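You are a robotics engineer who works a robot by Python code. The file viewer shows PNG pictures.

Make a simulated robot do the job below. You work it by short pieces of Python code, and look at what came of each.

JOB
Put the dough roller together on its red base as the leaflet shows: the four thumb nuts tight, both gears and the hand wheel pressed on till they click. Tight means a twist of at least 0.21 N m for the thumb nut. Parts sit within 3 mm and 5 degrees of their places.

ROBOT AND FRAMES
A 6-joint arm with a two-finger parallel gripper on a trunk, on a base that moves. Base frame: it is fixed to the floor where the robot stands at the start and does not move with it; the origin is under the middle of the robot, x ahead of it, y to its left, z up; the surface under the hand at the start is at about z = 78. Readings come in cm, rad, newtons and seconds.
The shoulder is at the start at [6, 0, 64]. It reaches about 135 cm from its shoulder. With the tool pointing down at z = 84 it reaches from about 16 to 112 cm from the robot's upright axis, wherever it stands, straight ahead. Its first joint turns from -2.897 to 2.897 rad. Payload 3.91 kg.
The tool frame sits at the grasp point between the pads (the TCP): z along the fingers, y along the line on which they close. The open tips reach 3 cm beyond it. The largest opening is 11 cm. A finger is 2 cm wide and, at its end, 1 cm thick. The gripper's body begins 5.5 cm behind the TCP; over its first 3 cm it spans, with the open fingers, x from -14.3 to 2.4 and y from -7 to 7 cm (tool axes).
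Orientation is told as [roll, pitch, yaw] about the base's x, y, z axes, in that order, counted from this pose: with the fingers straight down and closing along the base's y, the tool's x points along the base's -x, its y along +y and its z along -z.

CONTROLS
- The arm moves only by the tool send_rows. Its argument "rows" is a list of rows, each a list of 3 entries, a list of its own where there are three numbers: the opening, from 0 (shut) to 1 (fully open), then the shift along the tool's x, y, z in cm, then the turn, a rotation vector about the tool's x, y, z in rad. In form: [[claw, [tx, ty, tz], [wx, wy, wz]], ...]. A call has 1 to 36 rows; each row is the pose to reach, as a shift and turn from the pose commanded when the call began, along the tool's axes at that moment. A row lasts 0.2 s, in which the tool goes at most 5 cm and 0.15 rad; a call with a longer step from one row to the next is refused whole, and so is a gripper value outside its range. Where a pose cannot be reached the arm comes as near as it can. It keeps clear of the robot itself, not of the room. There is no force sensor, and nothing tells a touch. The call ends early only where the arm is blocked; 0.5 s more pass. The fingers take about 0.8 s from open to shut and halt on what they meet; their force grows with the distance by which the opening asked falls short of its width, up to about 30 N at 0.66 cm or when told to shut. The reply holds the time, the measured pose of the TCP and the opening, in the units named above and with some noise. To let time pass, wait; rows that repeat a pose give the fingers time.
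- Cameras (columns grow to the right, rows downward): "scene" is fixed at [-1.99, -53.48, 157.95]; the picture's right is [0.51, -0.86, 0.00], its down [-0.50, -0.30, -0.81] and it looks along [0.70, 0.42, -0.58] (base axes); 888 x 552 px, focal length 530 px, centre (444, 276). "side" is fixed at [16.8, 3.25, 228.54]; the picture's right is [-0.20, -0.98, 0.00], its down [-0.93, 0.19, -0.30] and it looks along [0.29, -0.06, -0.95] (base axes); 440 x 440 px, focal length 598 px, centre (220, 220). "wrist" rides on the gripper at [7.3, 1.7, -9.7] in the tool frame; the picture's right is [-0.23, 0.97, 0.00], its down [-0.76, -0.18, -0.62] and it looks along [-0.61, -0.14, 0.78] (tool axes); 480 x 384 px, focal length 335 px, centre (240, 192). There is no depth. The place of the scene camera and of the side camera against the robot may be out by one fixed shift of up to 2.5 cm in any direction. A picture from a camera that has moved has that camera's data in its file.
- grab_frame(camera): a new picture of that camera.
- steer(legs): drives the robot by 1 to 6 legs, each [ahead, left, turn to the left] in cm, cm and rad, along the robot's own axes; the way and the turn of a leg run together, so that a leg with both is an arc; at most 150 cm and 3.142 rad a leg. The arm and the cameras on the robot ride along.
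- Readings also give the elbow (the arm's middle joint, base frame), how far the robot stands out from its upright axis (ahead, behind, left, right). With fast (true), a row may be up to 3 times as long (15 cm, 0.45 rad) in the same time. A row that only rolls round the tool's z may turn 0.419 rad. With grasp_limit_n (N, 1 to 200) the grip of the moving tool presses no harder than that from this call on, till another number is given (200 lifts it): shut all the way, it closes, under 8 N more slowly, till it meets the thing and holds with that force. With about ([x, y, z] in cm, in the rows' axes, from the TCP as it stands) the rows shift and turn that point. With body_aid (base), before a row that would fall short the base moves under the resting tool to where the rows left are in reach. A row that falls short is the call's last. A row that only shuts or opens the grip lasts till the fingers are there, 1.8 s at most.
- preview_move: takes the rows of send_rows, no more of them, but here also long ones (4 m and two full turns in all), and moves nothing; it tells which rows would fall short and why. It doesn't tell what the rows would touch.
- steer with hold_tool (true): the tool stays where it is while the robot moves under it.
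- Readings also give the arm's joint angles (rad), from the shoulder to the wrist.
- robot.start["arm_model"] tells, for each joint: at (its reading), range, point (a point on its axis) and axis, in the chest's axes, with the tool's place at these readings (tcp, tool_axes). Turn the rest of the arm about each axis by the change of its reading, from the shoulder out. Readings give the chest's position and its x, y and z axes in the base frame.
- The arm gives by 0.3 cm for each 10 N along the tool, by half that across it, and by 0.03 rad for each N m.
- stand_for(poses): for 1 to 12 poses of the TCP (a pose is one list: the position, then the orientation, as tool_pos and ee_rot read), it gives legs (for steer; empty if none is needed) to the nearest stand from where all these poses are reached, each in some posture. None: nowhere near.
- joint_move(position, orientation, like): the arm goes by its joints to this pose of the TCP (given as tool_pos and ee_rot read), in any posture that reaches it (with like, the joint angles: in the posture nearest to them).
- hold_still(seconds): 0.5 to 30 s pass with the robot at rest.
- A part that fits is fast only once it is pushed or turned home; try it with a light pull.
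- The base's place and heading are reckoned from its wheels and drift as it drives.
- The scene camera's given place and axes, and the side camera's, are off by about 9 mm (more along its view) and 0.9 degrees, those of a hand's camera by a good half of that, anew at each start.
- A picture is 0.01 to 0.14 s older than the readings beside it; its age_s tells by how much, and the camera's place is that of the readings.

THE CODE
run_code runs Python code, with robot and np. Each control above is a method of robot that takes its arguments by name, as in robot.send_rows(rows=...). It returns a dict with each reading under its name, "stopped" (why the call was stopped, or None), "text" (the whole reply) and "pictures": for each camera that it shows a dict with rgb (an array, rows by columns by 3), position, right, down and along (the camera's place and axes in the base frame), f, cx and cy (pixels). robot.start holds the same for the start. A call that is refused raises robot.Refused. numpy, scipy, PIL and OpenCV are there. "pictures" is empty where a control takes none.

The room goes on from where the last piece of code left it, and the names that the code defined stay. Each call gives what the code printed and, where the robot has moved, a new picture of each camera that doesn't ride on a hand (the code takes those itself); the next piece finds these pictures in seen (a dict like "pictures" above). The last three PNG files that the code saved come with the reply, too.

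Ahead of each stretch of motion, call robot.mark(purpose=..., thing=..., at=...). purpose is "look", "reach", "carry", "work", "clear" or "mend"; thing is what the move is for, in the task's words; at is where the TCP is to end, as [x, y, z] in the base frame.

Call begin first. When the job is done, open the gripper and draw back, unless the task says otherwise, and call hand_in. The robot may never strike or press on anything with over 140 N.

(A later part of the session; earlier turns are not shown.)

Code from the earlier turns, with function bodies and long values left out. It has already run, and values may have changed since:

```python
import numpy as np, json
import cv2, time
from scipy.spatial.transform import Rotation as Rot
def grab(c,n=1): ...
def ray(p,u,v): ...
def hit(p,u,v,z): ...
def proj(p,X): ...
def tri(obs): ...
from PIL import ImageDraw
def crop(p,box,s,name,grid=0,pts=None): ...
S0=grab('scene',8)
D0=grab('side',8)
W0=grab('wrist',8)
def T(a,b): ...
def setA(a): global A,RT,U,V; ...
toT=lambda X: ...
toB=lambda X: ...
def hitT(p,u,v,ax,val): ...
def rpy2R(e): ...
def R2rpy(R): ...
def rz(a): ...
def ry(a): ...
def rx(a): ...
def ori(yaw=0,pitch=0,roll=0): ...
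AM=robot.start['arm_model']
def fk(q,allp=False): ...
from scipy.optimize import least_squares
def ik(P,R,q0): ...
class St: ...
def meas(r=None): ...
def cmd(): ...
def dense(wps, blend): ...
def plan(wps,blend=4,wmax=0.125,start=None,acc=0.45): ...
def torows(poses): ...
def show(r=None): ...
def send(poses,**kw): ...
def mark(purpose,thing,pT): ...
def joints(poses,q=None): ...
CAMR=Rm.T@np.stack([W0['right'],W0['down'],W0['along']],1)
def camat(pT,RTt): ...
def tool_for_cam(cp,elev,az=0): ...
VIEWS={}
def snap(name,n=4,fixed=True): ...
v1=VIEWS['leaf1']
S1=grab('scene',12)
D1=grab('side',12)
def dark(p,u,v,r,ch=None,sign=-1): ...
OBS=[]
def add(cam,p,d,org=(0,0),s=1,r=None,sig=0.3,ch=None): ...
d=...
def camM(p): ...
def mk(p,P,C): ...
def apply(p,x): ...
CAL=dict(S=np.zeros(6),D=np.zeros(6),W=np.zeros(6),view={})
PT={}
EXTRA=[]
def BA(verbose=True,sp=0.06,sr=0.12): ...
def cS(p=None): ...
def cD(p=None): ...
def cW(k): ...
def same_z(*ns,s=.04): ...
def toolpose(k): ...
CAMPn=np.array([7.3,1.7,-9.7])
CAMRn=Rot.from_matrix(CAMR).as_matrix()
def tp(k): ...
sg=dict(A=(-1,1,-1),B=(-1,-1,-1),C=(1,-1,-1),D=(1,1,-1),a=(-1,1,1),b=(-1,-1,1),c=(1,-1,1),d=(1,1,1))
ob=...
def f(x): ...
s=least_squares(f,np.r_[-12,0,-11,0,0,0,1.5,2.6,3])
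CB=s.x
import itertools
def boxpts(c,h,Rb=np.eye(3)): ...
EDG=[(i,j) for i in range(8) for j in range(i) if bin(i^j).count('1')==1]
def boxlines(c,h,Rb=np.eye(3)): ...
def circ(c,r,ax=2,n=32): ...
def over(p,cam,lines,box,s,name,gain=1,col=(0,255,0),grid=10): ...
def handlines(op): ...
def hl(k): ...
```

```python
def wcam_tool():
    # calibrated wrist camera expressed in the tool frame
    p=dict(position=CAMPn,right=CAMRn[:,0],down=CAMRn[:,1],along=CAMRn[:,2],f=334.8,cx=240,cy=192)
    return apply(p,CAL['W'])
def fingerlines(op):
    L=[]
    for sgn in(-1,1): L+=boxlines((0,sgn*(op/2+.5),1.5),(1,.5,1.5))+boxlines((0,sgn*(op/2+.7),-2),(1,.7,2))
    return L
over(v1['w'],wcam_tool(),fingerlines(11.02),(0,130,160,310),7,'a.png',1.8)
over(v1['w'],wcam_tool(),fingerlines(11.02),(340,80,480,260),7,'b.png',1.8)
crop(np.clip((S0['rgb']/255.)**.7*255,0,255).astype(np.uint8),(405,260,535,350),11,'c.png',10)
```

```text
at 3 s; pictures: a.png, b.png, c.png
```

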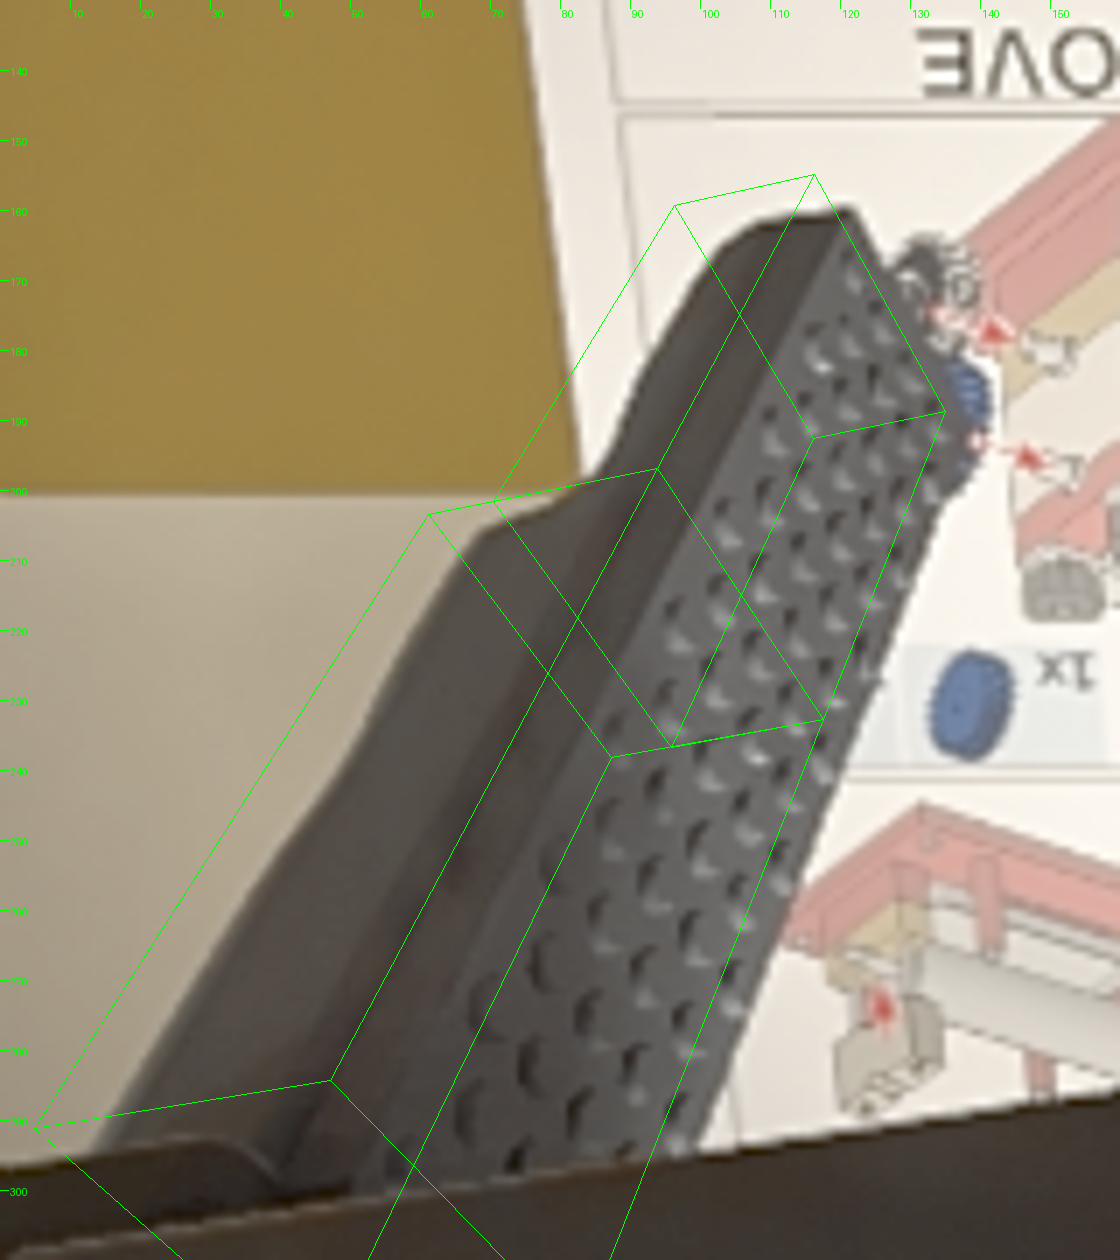

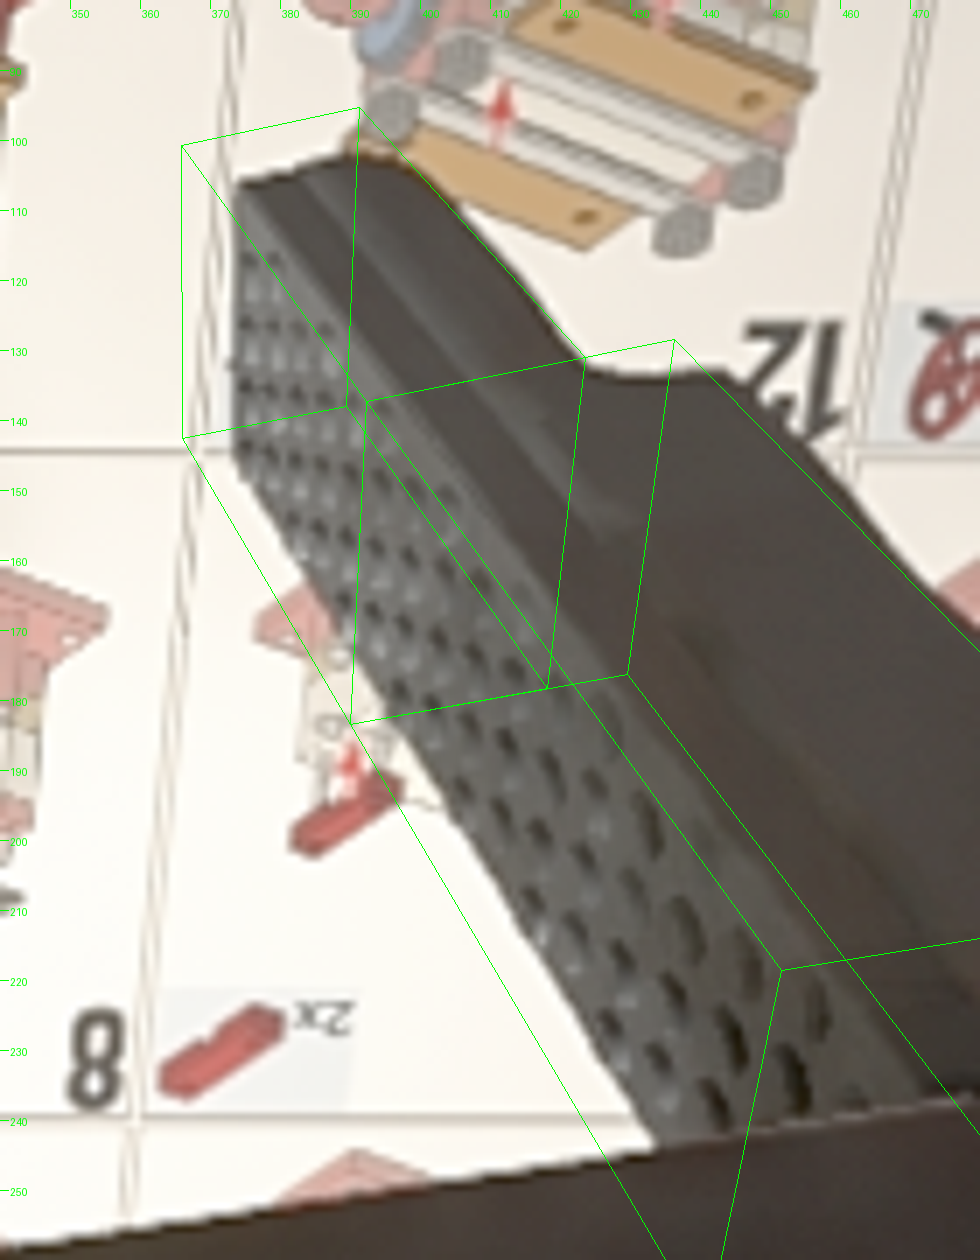

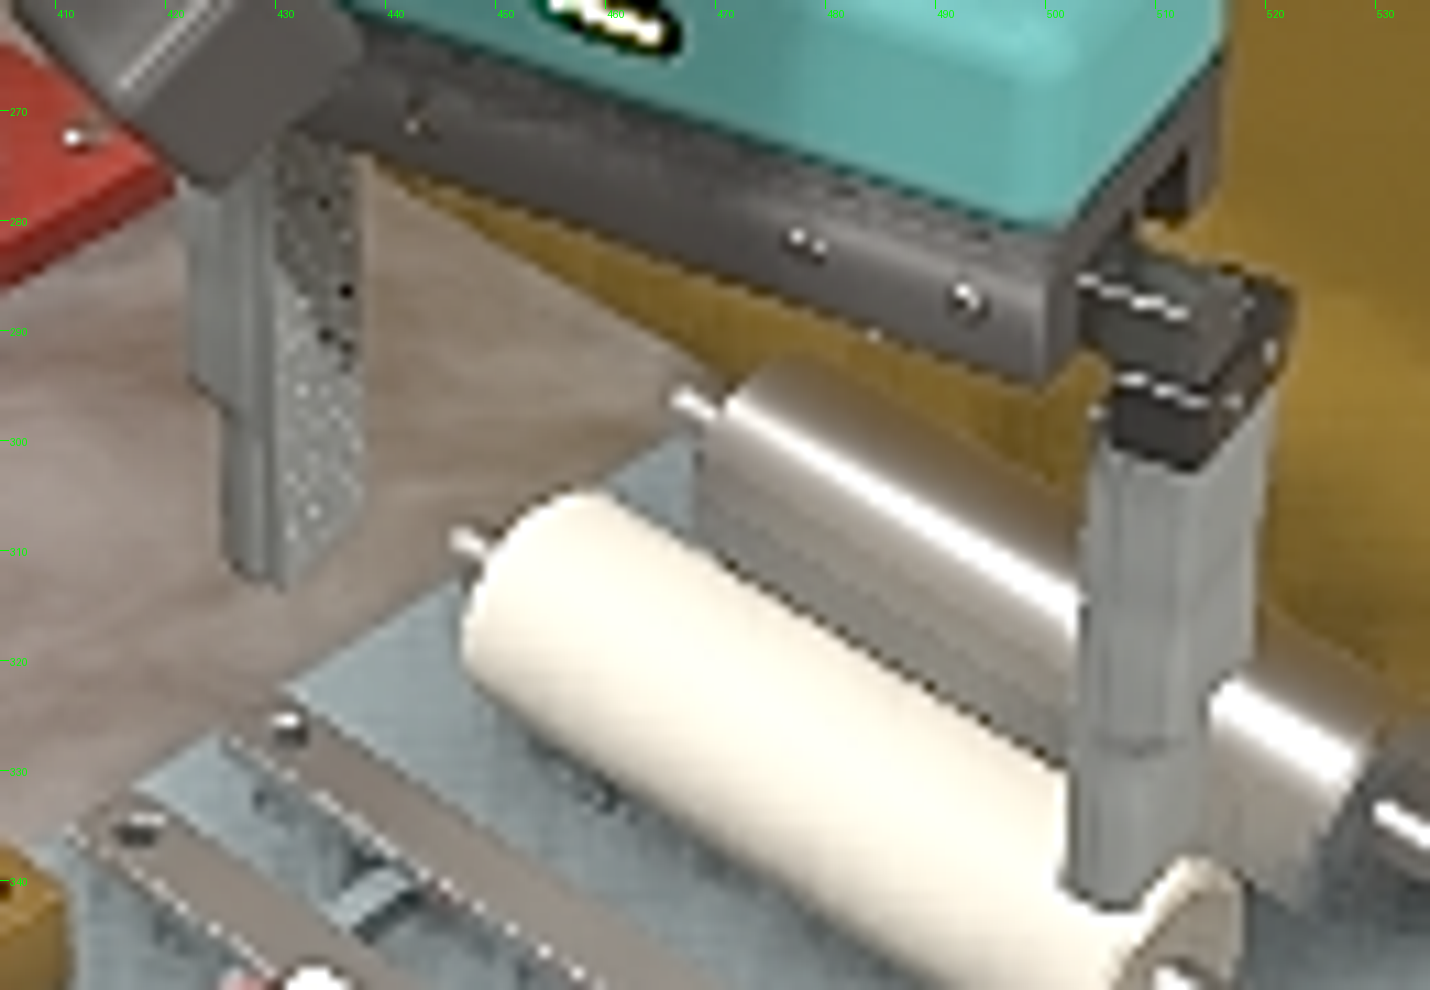

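```python
import inspect
az=np.radians(13.2);tl=np.radians(38.55)
r_=np.array([-np.sin(az),np.cos(az),0]);a_=np.array([-np.sin(tl)*np.cos(az),-np.sin(tl)*np.sin(az),np.cos(tl)])
CAMRn=np.stack([r_,np.cross(a_,r_),a_],1);CAMPn=np.array([7.3,1.71,-9.7])
WN=dict(position=CAMPn,right=CAMRn[:,0],down=CAMRn[:,1],along=CAMRn[:,2],f=334.8,cx=240,cy=192)
TOBS=[] # (camera 'S'/'D'/'W', view, tool point, u, v, sigma)
w_=.95;h_=5.51
TOBS+=[('W',None,(w_,-h_,3),121.3,159.3,1.),('W',None,(-w_,-h_,3),137.8,190,1.),('W',None,(w_,h_,3),373.7,106,1.),('W',None,(-w_,h_,3),373,145.5,1.),
 ('S','start',(w_,h_,3),430.7,313.3,.6),('S','start',(-w_,h_,3),438,305.5,.6),('S','start',(w_,-h_,3),501.5,340.5,.6),('D','leaf1',(-w_,h_,3),189,141.7,.6),('D','leaf1',(-w_,-h_,3),244.8,131.8,.6),
 ('S','leaf1',(-.9,-6.4,2.9),446.4,160,.8),('S','leaf1',(.9,-6.4,2.9),445.3,170.7,.8)]
def BA(verbose=True,sp=0.05,sr=0.1):
    cnt={}
    for o in OBS: cnt[o[1]]=cnt.get(o[1],0)+1
    obs=[o for o in OBS if cnt[o[1]]>1];names=sorted({o[1] for o in obs});wv=sorted({o[0] for o in obs}-{'S','D'})
    base={'S':S1,'D':D1};base.update({k:VIEWS[k]['w'] for k in wv})
    X0=[PT[n] if n in PT else tri([(base[o[0]],o[2],o[3]) for o in obs if o[1]==n])[0] for n in names]
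    x0=np.r_[CAL['S'],CAL['D'],CAL['W'],np.zeros(3),np.concatenate([CAL['view'].get(k,np.zeros(6)) for k in wv]),np.ravel(X0)]
    k0=21+6*len(wv);ni={n:i for i,n in enumerate(names)}
    G={c:(np.array([ni[o[1]] for o in obs if o[0]==c]),np.array([o[2:4] for o in obs if o[0]==c]),np.array([o[4] for o in obs if o[0]==c])) for c in base}
    BM={k:camM(p) for k,p in base.items()};cache={}
    def RV(a):
        t=a.tobytes()
        if t not in cache:
            if len(cache)>5000: cache.clear()
            cache[t]=cv2.Rodrigues(np.radians(a))[0]
        return cache[t]
    def ap(PC,x): return PC[0]+PC[1]@x[:3],PC[1]@RV(x[3:6])
    def cams(x):
        c={'S':mk(S1,*ap(BM['S'],x[:6])),'D':mk(D1,*ap(BM['D'],x[6:12])),'W':mk(WN,*ap((CAMPn,CAMRn),x[12:18]))};T={}
        for i,k in enumerate(wv):
            PC=ap(BM[k],x[21+6*i:27+6*i]);R=PC[1]@CAMRn.T;T[k]=(PC[0]-R@CAMPn,R);c[k]=mk(base[k],*ap(PC,x[12:18]))
        return c,T
    def tres(c,T): return [(proj(c[o[0]],np.array(o[2]) if o[1] is None else T[o[1]][0]+T[o[1]][1]@np.array(o[2]))-o[3:5])/o[5] for o in TOBS]
    def f(x):
        c,T=cams(x);X=x[k0:].reshape(-1,3);r=[]
        for k,(ii,uv,sg) in G.items():
            e=(proj(c[k],X[ii])-uv)/sg[:,None];e=e.ravel();r.append(e/(1+(e/3)**2)**.25)
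        sh=x[18:21];r.append(sh/1.2)
        for k,o in(('S',0),('D',6)):
            r.append((x[o:o+3]-BM[k][1].T@sh)/np.array([.5,.5,.9]));r.append(x[o+3:o+6]/.55)
        r.append(x[12:15]/np.array([.3,.3,.5]));r.append(x[15:18]/.35)
        for i in range(len(wv)): r.append(x[21+6*i:24+6*i]/sp);r.append(x[24+6*i:27+6*i]/sr)
        XT=X@RT;D_={n:XT[i] for n,i in ni.items()}
        for e in EXTRA: r.append(np.atleast_1d(e(D_,c)))
        return np.concatenate(r+tres(c,T))
    s=least_squares(f,x0,method='lm',max_nfev=25*len(x0));x=s.x
    CAL.update(S=x[:6],D=x[6:12],W=x[12:18],view={k:x[21+6*i:27+6*i] for i,k in enumerate(wv)})
    X=x[k0:].reshape(-1,3);PT.update({n:X[i] for n,i in ni.items()});c,T=cams(x)
    cov=np.linalg.inv(s.jac.T@s.jac);sd=np.sqrt(np.diag(cov))
    if verbose:
        print('cost',round(2*s.cost,1),'dof',len(s.fun)-len(x));print('S',x[:6].round(2),'D',x[6:12].round(2),'W',x[12:18].round(3),'sdW',sd[12:18].round(2))
        for k in wv: print(k,CAL['view'][k].round(2))
        for o in obs:
            e=proj(c[o[0]],PT[o[1]])-o[2:4]
            if np.abs(e).max()>3*o[4]: print('out',o[0],o[1],e.round(2))
        print('tool res',np.round(tres(c,T),1).tolist())
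    CAL['sd']={n:sd[k0+3*i:k0+3*i+3] for n,i in ni.items()}
def wcam_tool(): return apply(WN,CAL['W'])
def tp(k): return toolpose(k)
BA()
for n in PT:
    if n[0]!='l': print(n,toT(PT[n]).round(2),CAL['sd'][n].round(2))
for k in VIEWS: print(k,(toolpose(k)[0]-VIEWS[k]['r']['tool_pos']).round(2),(toolpose(k)[0]-VIEWS[k]['cmd'][0]).round(2))
```

```text
cost 69.9 dof 153
S [ 0.48  1.12  0.59  0.17 -0.6   0.07] D [ 0.4   0.64  0.89  0.59  0.04 -0.3 ] W [-0.203 -0.237 -0.264  0.204 -0.118  0.138] sdW [0.05 0.06 0.05 0.2  0.16 0.13]
leaf1 [-0.02 -0.04 -0.    0.08 -0.02  0.02]
start [ 0.02  0.02 -0.03 -0.05  0.03  0.03]
out S o1l [-0.38 -1.41]
tool res [[0.1, -0.3], [1.0, 1.2], [-0.6, -0.4], [-0.2, -0.0], [1.3, 0.1], [0.8, 1.2], [-1.0, -0.2], [0.1, 0.2], [-0.4, 0.7], [0.6, -0.4], [-1.3, 0.1]]
b1f [63.09 12.6  81.04] [0.16 0.14 0.19]
b1n [57.48 12.57 81.03] [0.15 0.14 0.19]
b2f [ 67.22 -30.92  81.03] [0.14 0.14 0.19]
b2n [ 62.03 -28.75  81.03] [0.13 0.13 0.19]
blue [ 77.73 -14.41  80.12] [0.19 0.12 0.24]
cFR [84.01 30.04 79.51] [0.33 0.22 0.31]
cNL [67.09 52.99 79.29] [0.32 0.32 0.32]
cNR [67.06 29.79 79.67] [0.25 0.21 0.28]
nA [ 58.68 -31.11  80.28] [0.13 0.13 0.2 ]
nB [ 58.73 -25.91  80.28] [0.12 0.11 0.2 ]
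nC [ 58.7  -15.48  80.28] [0.12 0.1  0.2 ]
nD [ 71.45 -11.2   80.29] [0.17 0.11 0.2 ]
o1l [62.97 -9.38 80.43] [0.13 0.1  0.21]
o1r [ 63.2  -21.26  80.48] [0.13 0.11 0.21]
o2l [ 71.76 -16.94  80.47] [0.16 0.11 0.21]
o2r [ 71.8  -28.97  80.47] [0.15 0.14 0.21]
pFL [82.11 47.58 86.8 ] [0.35 0.28 0.29]
pFR [82.09 35.58 86.87] [0.31 0.23 0.27]
pNL [68.9  47.56 86.75] [0.29 0.28 0.27]
pNR [68.89 35.51 86.82] [0.25 0.22 0.25]
r1n [58.54  6.8  80.35] [0.16 0.13 0.24]
r2f [63.16 -5.44 80.38] [0.15 0.1  0.23]
r2n [57.57 -5.45 80.33] [0.14 0.1  0.22]
sFL [82.49 51.69 79.66] [0.36 0.3  0.27]
sFR [82.56 31.66 79.66] [0.31 0.22 0.26]
sNL [68.5  51.57 79.66] [0.3  0.31 0.26]
sNR [68.56 31.53 79.67] [0.25 0.22 0.26]
shB [ 77.38  -5.83 108.85] [0.15 0.1  0.11]
shT [ 77.2   -5.78 110.54] [0.14 0.1  0.11]
stFL [78.01 50.84 94.11] [0.3  0.27 0.19]
stFR [78.02 31.9  94.1 ] [0.25 0.19 0.19]
stNL [72.37 50.76 94.1 ] [0.27 0.27 0.19]
stNR [72.64 32.03 94.09] [0.23 0.19 0.19]
t1l [66.96 12.6  80.24] [0.19 0.14 0.22]
t1r [66.98 -6.46 80.24] [0.16 0.1  0.22]
t2l [70.97 12.62 80.24] [0.2  0.15 0.22]
t2r [70.96 -6.44 80.24] [0.17 0.1  0.22]
tabFL [88.04 63.62 77.64] [0.43 0.37 0.26]
tabNR [ 55.41 -35.28  77.64] [0.14 0.15 0.25]
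w1f [63.13  3.59 83.57] [0.15 0.11 0.18]
w1n [57.49  3.55 83.57] [0.13 0.11 0.18]
w2f [63.15 -0.92 83.57] [0.14 0.1  0.18]
w2n [57.52 -0.96 83.57] [0.12 0.1  0.18]
wheel [ 81.41 -24.84  80.3 ] [0.19 0.15 0.24]
start [0.19 0.18 0.12] [0.19 0.18 0.12]
leaf1 [0.01 0.21 0.01] [-0.1   0.26  0.03]
at 3 s; pictures: none, as the robot has not moved
```

```python
P_=lambda n: toT(PT[n])
cs,cd,cw=cS(),cD(),cW('start')
def vert(cam,top,bot,ztop):
    a=hitT(cam,*top,2,ztop);o,d=ray(cam,*bot);o=toT(o);d=toT(d);t=((a[:2]-o[:2])@d[:2])/(d[:2]@d[:2]);return a.round(2),(o+d*t).round(2)
sa=lambda x,y:(365+x/7,285+y/7);sb=lambda x,y:(455+x/6,335+y/6);sc=lambda x,y:(300+x/10,190+y/10)
print('brass1',vert(cs,sa(118,524),sa(126,579),81.03))
print('white2',vert(cs,sa(438,713),sa(443,838),83.57))
print('red2',vert(cs,sa(558,887),sa(560,928),80.35))
print('brass2',vert(cs,sb(643,830),sb(637,880),81.03))
print('board1',vert(cs,sb(465,699),sb(464,714),80.45))
print('plate',vert(cs,sc(686,1124),sc(690,1172),79.55))
print('ped',toT(tri([(cs,*sc(800,930)),(cd,40+1055/11,125+609/11)])[0]),toT(tri([(cs,*sc(1044,793)),(cd,40+1080/11,125+312/11)])[0]))
print('mat',toT(tri([(cs,*sb(681,1116)),(cd,262+1218/10,128+1257/10),(cw,231/2.8,109/2.8)])[0]),toT(tri([(cs,*sb(1266,425)),(cd,262+1172/10,128+128/10),(cw,370/2.8,645/2.8)])[0]))
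print('rollers',[ (toT(X).round(2),np.round(r,1).tolist()) for X,r in [tri([(cs,*sa(1136,519)),(cd,262+28.2,128+42.5),(cw,774/2.8,537/2.8)]),tri([(cs,*sa(1272,407)),(cd,262+27.8,128+19.4),(cw,766/2.8,625/2.8)]),tri([(cs,*sa(570,165)),(cd,190+83/6,110+342/6)]),tri([(cs,*sa(709,76)),(cd,190+89/6,110+204/6),(cw,1153/2.8,626/2.8)]),tri([(cs,*sb(693,95)),(cd,262+47.7,128+16.0),(cw,676/2.8,645/2.8)]),tri([(cs,*sb(846,357)),(cd,262+89.4,128+42.4),(cw,477/2.8,551/2.8)])]])
for n,pp in dict(w2=[(384,675),(438,713),(592,518),(653,556)]).items(): print(n,[hitT(cs,*sa(*p),2,83.57).round(2) for p in pp])
print('board1',[hitT(cw,x/2.8,y/2.8,2,80.45).round(2) for x,y in [(482,237),(841,234),(830,335),(493,340)]])
print('board2',[hitT(cw,x/2.8,y/2.8,2,80.45).round(2) for x,y in [(351,404),(669,405),(669,486),(367,487)]])
print('tie',[hitT(cw,x/2.8,y/2.8,2,80.24).round(2) for x,y in [(822,348),(819,381),(812,419),(810,450)]])
print('tray',[toT(tri([(cs,*a),(cd,40+b[0]/11,125+b[1]/11)])[0]).round(2) for a,b in [((290+447/8,200+803/8),(895,962)),((290+165/8,200+603/8),(270,938)),((290+255/8,200+905/8),(878,1250))]])
```

```text
brass1 (array([56.34, 11.55, 81.03]), array([56.39, 11.51, 78.8 ]))
white2 (array([56.33, -2.06, 83.57]), array([56.34, -2.07, 78.7 ]))
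red2 (array([56.38, -6.47, 80.35]), array([56.41, -6.5 , 78.73]))
brass2 (array([ 60.52, -29.27,  81.03]), array([ 60.56, -29.37,  78.81]))
board1 (array([ 60.82, -23.11,  80.45]), array([ 60.84, -23.14,  79.78]))
plate (array([67.14, 29.92, 79.55]), array([67.11, 29.94, 78.11]))
ped [71.77132983 30.95977089 82.30736107] [79.43352126 30.97933035 82.48002979]
mat [ 56.0804397  -33.95918965  78.20386965] [ 87.8730822  -33.87328717  78.69617721]
rollers [(array([76.82, -9.27, 81.44]), [[-0.3, 0.1], [-0.2, -0.0], [-0.6, 0.3]]), (array([83.54, -9.15, 81.29]), [[-0.2, 0.1], [-0.1, -0.0], [-0.2, 0.2]]), (array([76.69, 13.49, 81.59]), [[0.1, -0.0], [-0.0, 0.1]]), (array([83.34, 13.62, 81.45]), [[0.1, 0.2], [-0.2, 0.3], [0.0, 0.6]]), (array([ 84.39, -14.39,  82.08]), [[0.1, -0.0], [0.0, 0.0], [0.2, -0.0]]), (array([ 76.62, -24.95,  83.38]), [[-0.1, 0.8], [-0.2, 0.4], [-0.0, 1.6]])]
w2 [array([ 5.623e+01, -6.000e-02,  8.357e+01]), array([56.33, -2.06, 83.57]), array([64.33,  0.2 , 83.57]), array([64.47, -2.03, 83.57])]
board1 [array([ 60.71, -23.31,  80.45]), array([60.42, -7.4 , 80.45]), array([65.29, -7.32, 80.45]), array([ 65.7 , -23.36,  80.45])]
board2 [array([ 69.27, -30.84,  80.45]), array([ 69.18, -14.94,  80.45]), array([ 74.13, -14.91,  80.45]), array([ 74.35, -31.02,  80.45])]
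tie [array([66.08, -7.59, 80.24]), array([67.87, -7.55, 80.24]), array([70.05, -7.67, 80.24]), array([71.92, -7.58, 80.24])]
tray [array([63.82, 34.4 , 79.51]), array([63.76, 49.33, 79.36]), array([56.74, 34.02, 79.87])]
at 3 s; pictures: none, as the robot has not moved
```

```python
ob=[('start',cD(),n,285+x/9,130+y/9) for n,(x,y) in dict(A=(222,120),B=(490,100),D=(245,275),a=(115,183),d=(140,342)).items()]+[('leaf1',cS(),n,260+x/7,35+y/7) for n,(x,y) in dict(A=(648,65),B=(905,85),C=(893,230),b=(1042,153),c=(1028,324)).items()]+[('start',cS(),'c',513,243.5),('start',cS(),'B',532,203.5)]
s=least_squares(f,CB);print(s.x.round(2),s.fun.round(1));CB=s.x
print(boxpts(CB[:3],CB[6:9],Rot.from_rotvec(CB[3:6]).as_matrix()).round(1))
def tooltri(obs):
    L=[]
    for k,c,u,v in obs:
        P,R=toolpose(k);Pc,C=camM(c);L.append((mk(c,R.T@(Pc-P),R.T@C),u,v))
    X,r=tri(L);return X.round(2),np.round(r,1).tolist()
print('rail corner +x -y',tooltri([('start',cS(),405+1045/11,260+385/11),('leaf1',cS(),260+1005/7,35+885/7)]))
print('rail corner -x -y',tooltri([('start',cS(),405+1215/11,260+200/11),('leaf1',cS(),260+1055/7,35+690/7),('leaf1',cD(),165+712/9,115+305/9)]))
print('aux cam',tooltri([('leaf1',cS(),260+922/7,35+570/7),('leaf1',cD(),165+495/9,115+263/9)]),tooltri([('leaf1',cS(),260+820/7,35+513/7),('leaf1',cD(),165+495/9,115+347/9)]))
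print('bracket bolt',tooltri([('leaf1',cS(),260+750/7,35+245/7),('leaf1',cD(),165+425/9,115+260/9)]))
def handprims(op):
    Rc=Rot.from_rotvec(CB[3:6]).as_matrix()
    B=[('copper',CB[:3],CB[6:9],Rc),('body',(0,0,-8.45),(2.4,5.6,2.05),np.eye(3)),('aux',(-3.3,0,-8.6),(1.2,.8,1.6),np.eye(3)),
       ('cam',np.array([8.15,1.9,-11.1]),(1.25,1.25,1.25),CAMRn)]
    for sgn in(-1,1):
        B+=[('tip',(0,sgn*(op/2+.5),1.5),(1,.5,1.5),np.eye(3)),('fing',(0,sgn*(op/2+.72),-2.75),(1.15,.72,2.75),np.eye(3)),('carr',(0,sgn*(op/2+.75),-6.2),(1.4,.75,.8),np.eye(3))]
    return B
CAPS=[('neck',(0,0,-10.5),(0,0,-12.6),3.3),('neck2',(0,0,-12.6),(0,0,-18),3.9),('arm1',(-3,0,-14.3),(-10.4,.3,-13.6),1.15),('arm2',(-10.4,.3,-13.6),(-11.5,1,-11),1.3),('carm',(3,.7,-13.2),(7.6,1.8,-11.7),.55),('cable',(3.3,1.5,-14),(8.3,2.6,-13),.4)]
def handlines(op):
    L=[]
    for n,c,h,R in handprims(op): L+=boxlines(c,h,R)
    for n,a,b,r in CAPS: L+=[circ(a,r,np.subtract(b,a)),circ(b,r,np.subtract(b,a))]
    return L
def wristlines(k,r=4.8,hw=4.3):
    P,R=toolpose(k);q=VIEWS[k]['r']['joint angles'];Rs=fk(q,True)[3];ax=Rs[4][0]@np.array(AM['axis'][5]);c=P-20.5*R[:,2]
    return [circ(c+ax*hw,r,ax),circ(c-ax*hw,r,ax),circ(c+ax*5.1,2.5,ax),circ(c-ax*5.1,2.5,ax)]
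over(S0,cS(),hl('start')+wristlines('start'),(395,110,545,350),5.5,'a.png',1.3)
over(v1['s'],cS(),hl('leaf1')+wristlines('leaf1'),(260,35,460,205),7,'b.png',1.3)
over(v1['d'],cD(),hl('leaf1')+wristlines('leaf1'),(165,115,270,250),9,'c.png')
```

```text
[-11.71   1.17  -8.46  -0.24  -0.19   0.02   1.62   3.19   2.86] [-0.3  0.1 -0.1 -0.2  0.2 -0.6 -0.2  1.3 -0.2 -0.6  0.4  0.3  1.1 -0.8
 -0.3  2.2  0.5  0.8 -0.5 -1.5 -0.1 -0.2  0.1 -1.2]
[[-12.8  -2.7 -10.7]
 [-13.9  -1.3  -5.3]
 [-12.7   3.5 -12.2]
 [-13.8   4.9  -6.8]
 [ -9.6  -2.5 -10.1]
 [-10.7  -1.2  -4.7]
 [ -9.6   3.7 -11.7]
 [-10.6   5.   -6.2]]
rail corner +x -y (array([ 2.16, -5.44, -5.48]), [[-0.2, -0.5], [0.4, 0.2]])
rail corner -x -y (array([-2.07, -5.56, -5.46]), [[-0.0, -0.4], [0.7, 0.1], [-0.2, 0.3]])
aux cam (array([-4.31, -1.65, -6.3 ]), [[0.2, -0.1], [-0.1, 0.1]]) (array([-4.26, -1.73, -9.55]), [[0.2, -0.1], [-0.1, 0.2]])
bracket bolt (array([ -8.34,  -1.46, -12.91]), [[-0.8, 0.4], [0.4, -0.6]])
at 3 s; pictures: a.png, b.png, c.png
```

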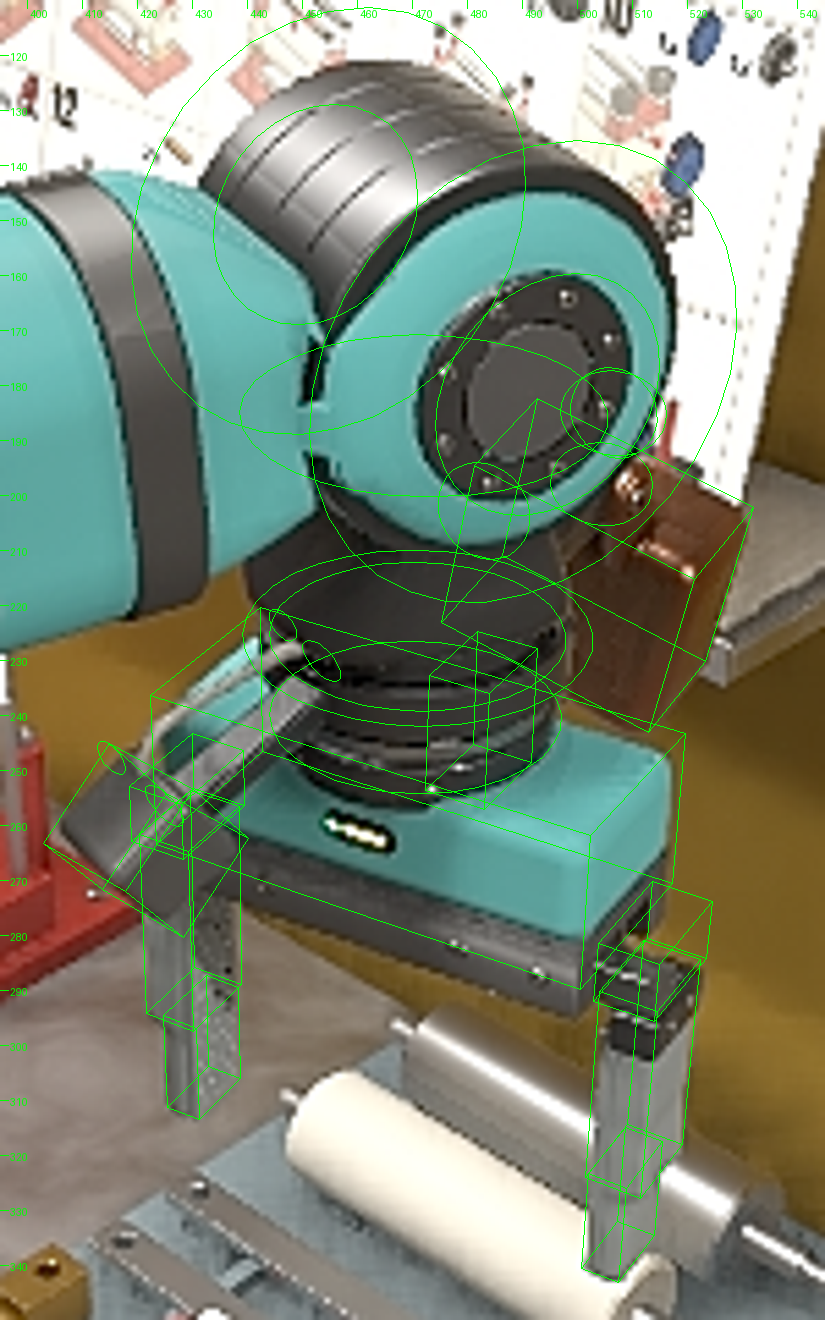

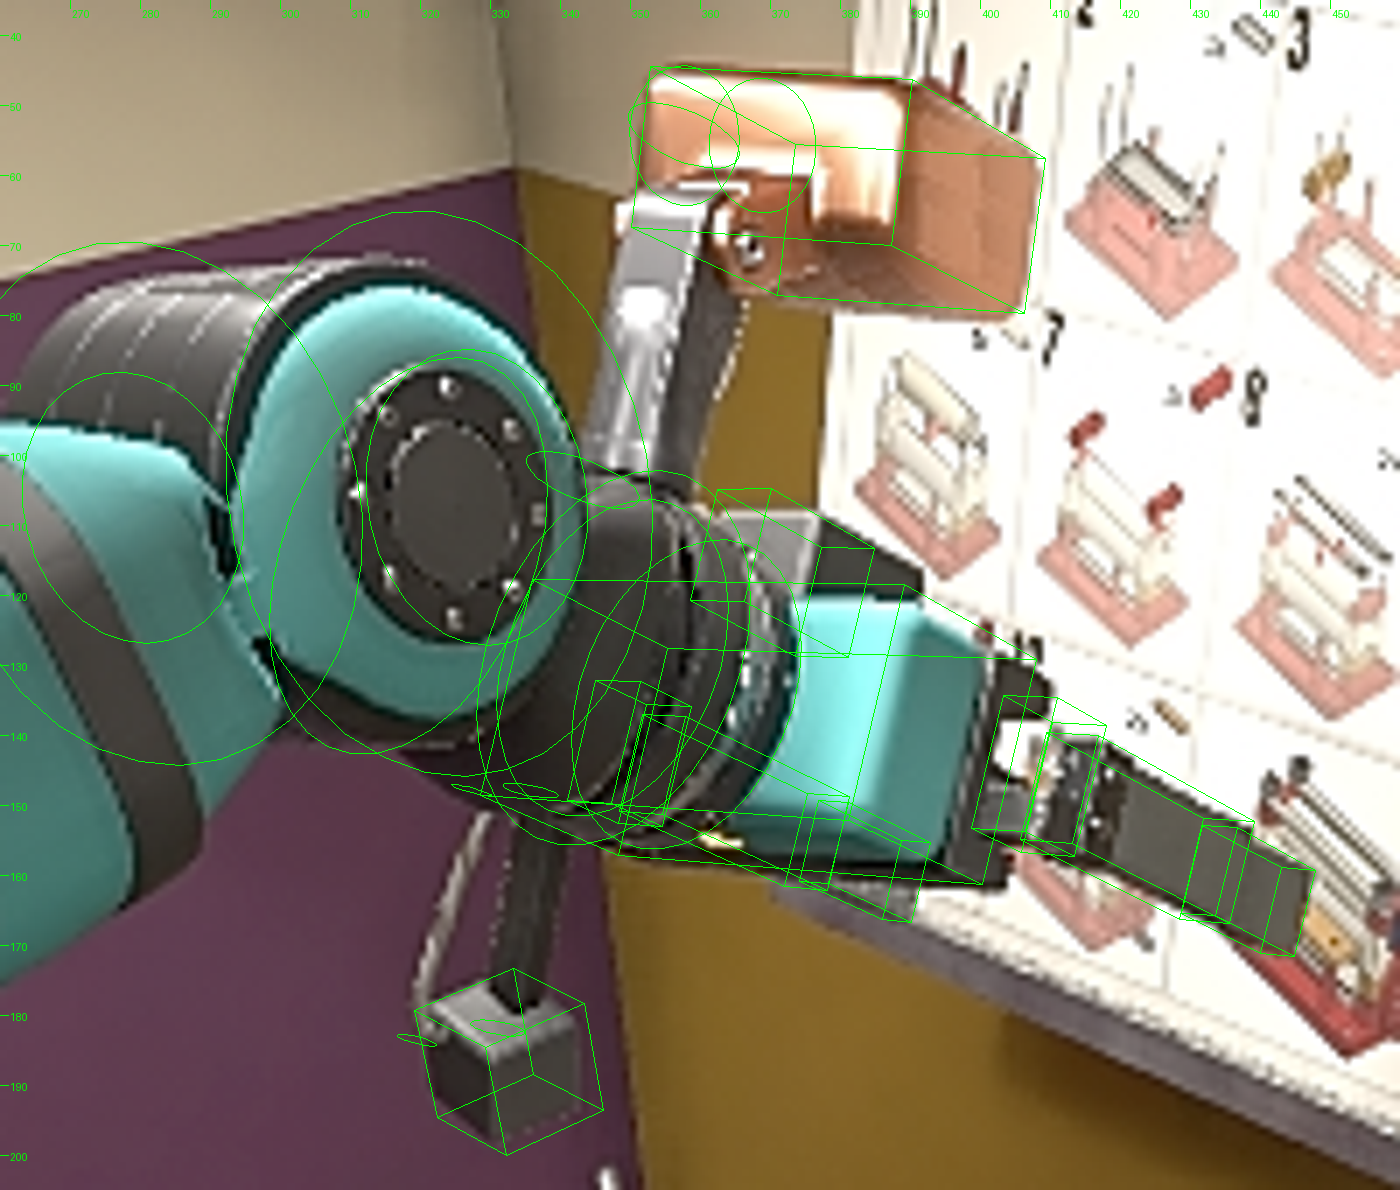

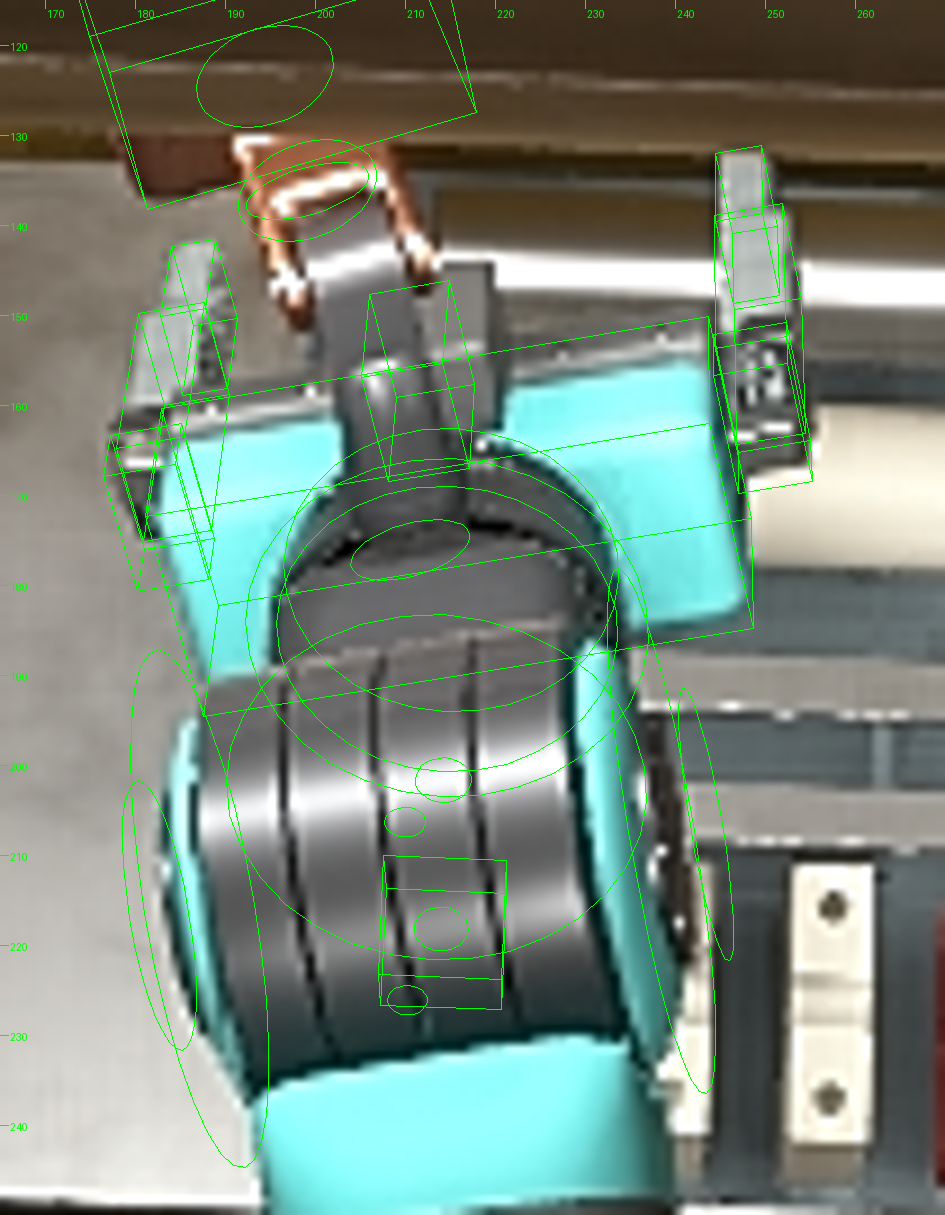

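```python
I3=np.eye(3)
def handprims(op):
    Rc=Rot.from_rotvec(CB[3:6]).as_matrix()
    B=[('copper',CB[:3]+[-.15,0,0],CB[6:9]+[.25,.1,.05],Rc),('body',(0,0,-7.95),(2.35,5.6,2.45),I3),('aux',(-3.3,0,-7.95),(1.15,1.75,1.75),I3),
       ('cam',np.array([8.15,1.9,-11.1]),(1.2,1.2,1.25),CAMRn)]
    for sgn in(-1,1):
        B+=[('tip',(0,sgn*(op/2+.5),1.5),(1,.5,1.5),I3),('fing',(0,sgn*(op/2+.72),-2.75),(1.1,.72,2.75),I3),('carr',(0,sgn*(op/2+.8),-5.6),(1.3,.8,1.0),I3)]
    return B
CAPS=[('neck',(0,0,-12),(0,0,-13),3.4),('neck2',(0,0,-14),(0,0,-19),3.8),('arm1',(-3,0,-14.3),(-8.4,0,-13.4),1.3),('arm2',(-8.4,0,-13.2),(-11,.6,-11),1.7),('carm',(3,.7,-13.2),(7.8,1.8,-12.2),.6),('cable',(3.3,1.5,-14.2),(8.3,2.6,-13.3),.45)]
def boxsurf(c,h,R,d=.45):
    g=[np.linspace(-x,x,max(2,int(np.ceil(2*x/d))+1)) for x in h];G=np.stack(np.meshgrid(*g,indexing='ij'),-1).reshape(-1,3)
    G=G[(np.abs(np.abs(G)-h)<1e-9).any(1)];return np.array(c)+G@R.T
_hc={}
def handcloud(op):
    op=round(op,2)
    if op not in _hc:
        X=[];r=[];nm=[]
        for n,c,h,R in handprims(op):
            p=boxsurf(c,np.array(h,float),R,.3 if n in('tip','fing') else .5);X.append(p);r+=[0]*len(p);nm+=[n]*len(p)
        for n,a,b,rr in CAPS:
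            p=np.linspace(a,b,10);X.append(p);r+=[rr]*10;nm+=[n]*10
        t=np.linspace(0,2*np.pi,40,endpoint=False)
        for z in(-10.5,-11.5): X.append(np.stack([3.3*np.cos(t),3.3*np.sin(t),0*t+z],1));r+=[0]*40;nm+=['neck']*40
        _hc[op]=(np.concatenate(X),np.array(r),np.array(nm))
    return _hc[op]
def armcloud(q,Pt,Rt):
    _,_,pts,Rs=fk(q,True);ax=toT(Rs[4][0]@np.array(AM['axis'][5]));c=Pt-20.5*Rt[:,2];fa=toT(Rs[4][0]@np.array(AM['axis'][4]))
    X=[circ(c+ax*s,rr,ax,24) for s,rr in((-4.4,2.6),(-3.6,4.1),(-1.8,4.1),(0,4.1),(1.8,4.1),(3.6,4.1),(4.4,2.6))];X=np.concatenate(X);r=[0]*len(X);nm=['wrist']*len(X)
    F=np.array([c-fa*s for s in np.linspace(5,50,16)]);return np.r_[X,F],np.r_[r,np.linspace(4.6,6.5,16)],np.array(nm+['forearm']*16)
def Box(lo,hi): lo,hi=np.array(lo,float),np.array(hi,float);return ('b',(lo+hi)/2,(hi-lo)/2,I3)
def OB(c,h,R=I3): return ('b',np.array(c,float),np.array(h,float),R)
def Cyl(c,r,hl_,R=I3): return ('c',np.array(c,float),np.array([r,hl_]),R)
def sdf(pr,X):
    Y=(X-pr[1])@pr[3]
    q=np.abs(Y)-pr[2] if pr[0]=='b' else np.stack([np.hypot(Y[:,0],Y[:,1]),np.abs(Y[:,2])],1)-pr[2]
    return np.linalg.norm(np.maximum(q,0),axis=1)+np.minimum(q.max(1),0)
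RV_=rx(90)  # cylinder axis along v
G=St();G.mat=78.72;G.tab=78.05;G.cu=75.35;G.cv=41.45;G.ped=82.35;G.wall=88.0;G.lw=63.6
def blk(n,f,top,h):
    a,b=P_(n),P_(f);c=(a+b)/2;yaw=np.degrees(np.arctan2(b[1]-a[1],b[0]-a[0]));return OB((c[0],c[1],top-h/2),(4.05,1.08,h/2),rz(yaw))
ENV={}
def fixedenv():
    cu,cv=G.cu,G.cv
    ENV.update(table=[Box((55.2,-35.4,G.tab-3),(88.2,63.7,G.tab))],mat=[Box((56,-34,G.tab),(88,14,G.mat))],wall=[Box((G.wall,-120,0),(120,90,250))],lwall=[Box((-50,G.lw,0),(120,90,250))],
      shelf=[Box((77.1,-5.9,108.75),(88.5,38.6,110.6))],leaflet=[OB((82.9,16.3,125.3),(.6,21.4,15.3),ry(12.5)),Box((80,-5,110),(88,38,118))],upper=[Box((45,-60,158),(88,64,175)),Box((66,-41,143),(88,-35,160))],
      plate=[Box((cu-8.5,cv-11.65,G.tab),(cu+8.5,cv+11.65,79.55))],
      ped=[OB((cu,cv+s*9.5,(79.5+G.ped)/2),(4.05,1.08,(G.ped-79.5)/2)) for s in(-1,1)],
      studs=[Cyl((cu+a*2.8,cv+s*9.5,88.2),.35,6) for a in(-1,1) for s in(-1,1)],
      pegs=[Cyl((cu+a*6.6,cv+s*6,82.8),.85,3.3) for a in(-1,1) for s in(-1,1)]+[Cyl((cu+a*6.6,cv+s*6,86.4),.33,.6) for a in(-1,1) for s in(-1,1)])
fixedenv()
def roller(u,v,z): return [Cyl((u,v,z),2.4,8.2,RV_),Cyl((u,v-1.0,z),.42,11.5,RV_)]
ENV.update(tray=[Box((56.6,34,78),(63.9,49.4,79.6))],brass1=[blk('b1n','b1f',81.03,2.3)],brass2=[blk('b2n','b2f',81.03,2.3)],white1=[blk('w1n','w1f',83.57,4.85)],white2=[blk('w2n','w2f',83.57,4.85)],
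  red2=[blk('r2n','r2f',80.35,1.62)],red1=[OB((61.35,6.8,79.54),(4.05,1.08,.81))],tie1=[Box((66.07,-7.6,79.8),(67.87,13.75,80.24))],tie2=[Box((70.07,-7.6,79.8),(71.87,13.75,80.24))],
  steel=roller(83.45,3.2,81.35),wroll=roller(76.77,3.1,81.45),board1=[Box((60.55,-23.3,78.7),(65.55,-7.35,80.45))],board2=[Box((69.25,-30.95,78.7),(74.3,-14.95,80.45))],
  blue=[Cyl((77.73,-14.41,79.42),2.75,.7)],black=[Cyl((84.39,-14.39,79.42),2.75,.7),Cyl((84.39,-14.39,81),.8,1.1)],wheel=[Cyl((81.41,-24.84,79.2),5.45,.5),Cyl((81.41,-24.84,79.5),1.2,.8),Cyl((76.62,-24.95,81.5),.75,1.9)])
for n in 'ABCD': ENV['nut'+n]=[Cyl((*P_('n'+n)[:2],79.5),1.5,.78)]
def clear(Pt,Rt,op,q=None,env=None,skip=(),extra=None,top=4):
    env=ENV if env is None else env
    X,r,nm=handcloud(op);X=Pt+X@Rt.T
    if q is not None:
        a,b,c=armcloud(q,Pt,Rt);X=np.r_[X,a];r=np.r_[r,b];nm=np.r_[nm,c]
    if extra is not None: X=np.r_[X,Pt+extra@Rt.T];r=np.r_[r,np.zeros(len(extra))];nm=np.r_[nm,['held']*len(extra)]
    out=[];lo,hi=X.min(0)-7,X.max(0)+7
    for k,prs in env.items():
        if k in skip: continue
        best=(9,k,'')
        for pr in prs:
            rad=np.linalg.norm(pr[2])
            if (pr[1]+rad<lo).any() or (pr[1]-rad>hi).any(): continue
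            d=sdf(pr,X)-r;i=d.argmin()
            if d[i]<best[0]: best=(round(float(d[i]),2),k,str(nm[i]))
        out.append(best)
    return sorted(out)[:top]
def envlines(env=None,keys=None):
    L=[]
    for k,prs in (env or ENV).items():
        if keys and k not in keys: continue
        for pr in prs:
            if pr[0]=='b': L+=boxlines(pr[1],pr[2],pr[3])
            else: L+=[circ(pr[1]+s*pr[2][1]*pr[3][:,2],pr[2][0],pr[3][:,2]) for s in(-1,1)]
    return [toB(l) for l in L]
over(S1,cS(),envlines(),(245,180,465,380),6,'a.png')
over(S1,cS(),envlines(),(420,280,680,535),5,'b.png')
over(S1,cS(),envlines(),(330,0,600,250),4,'c.png')
```

```text
at 3 s; pictures: a.png, b.png, c.png
```

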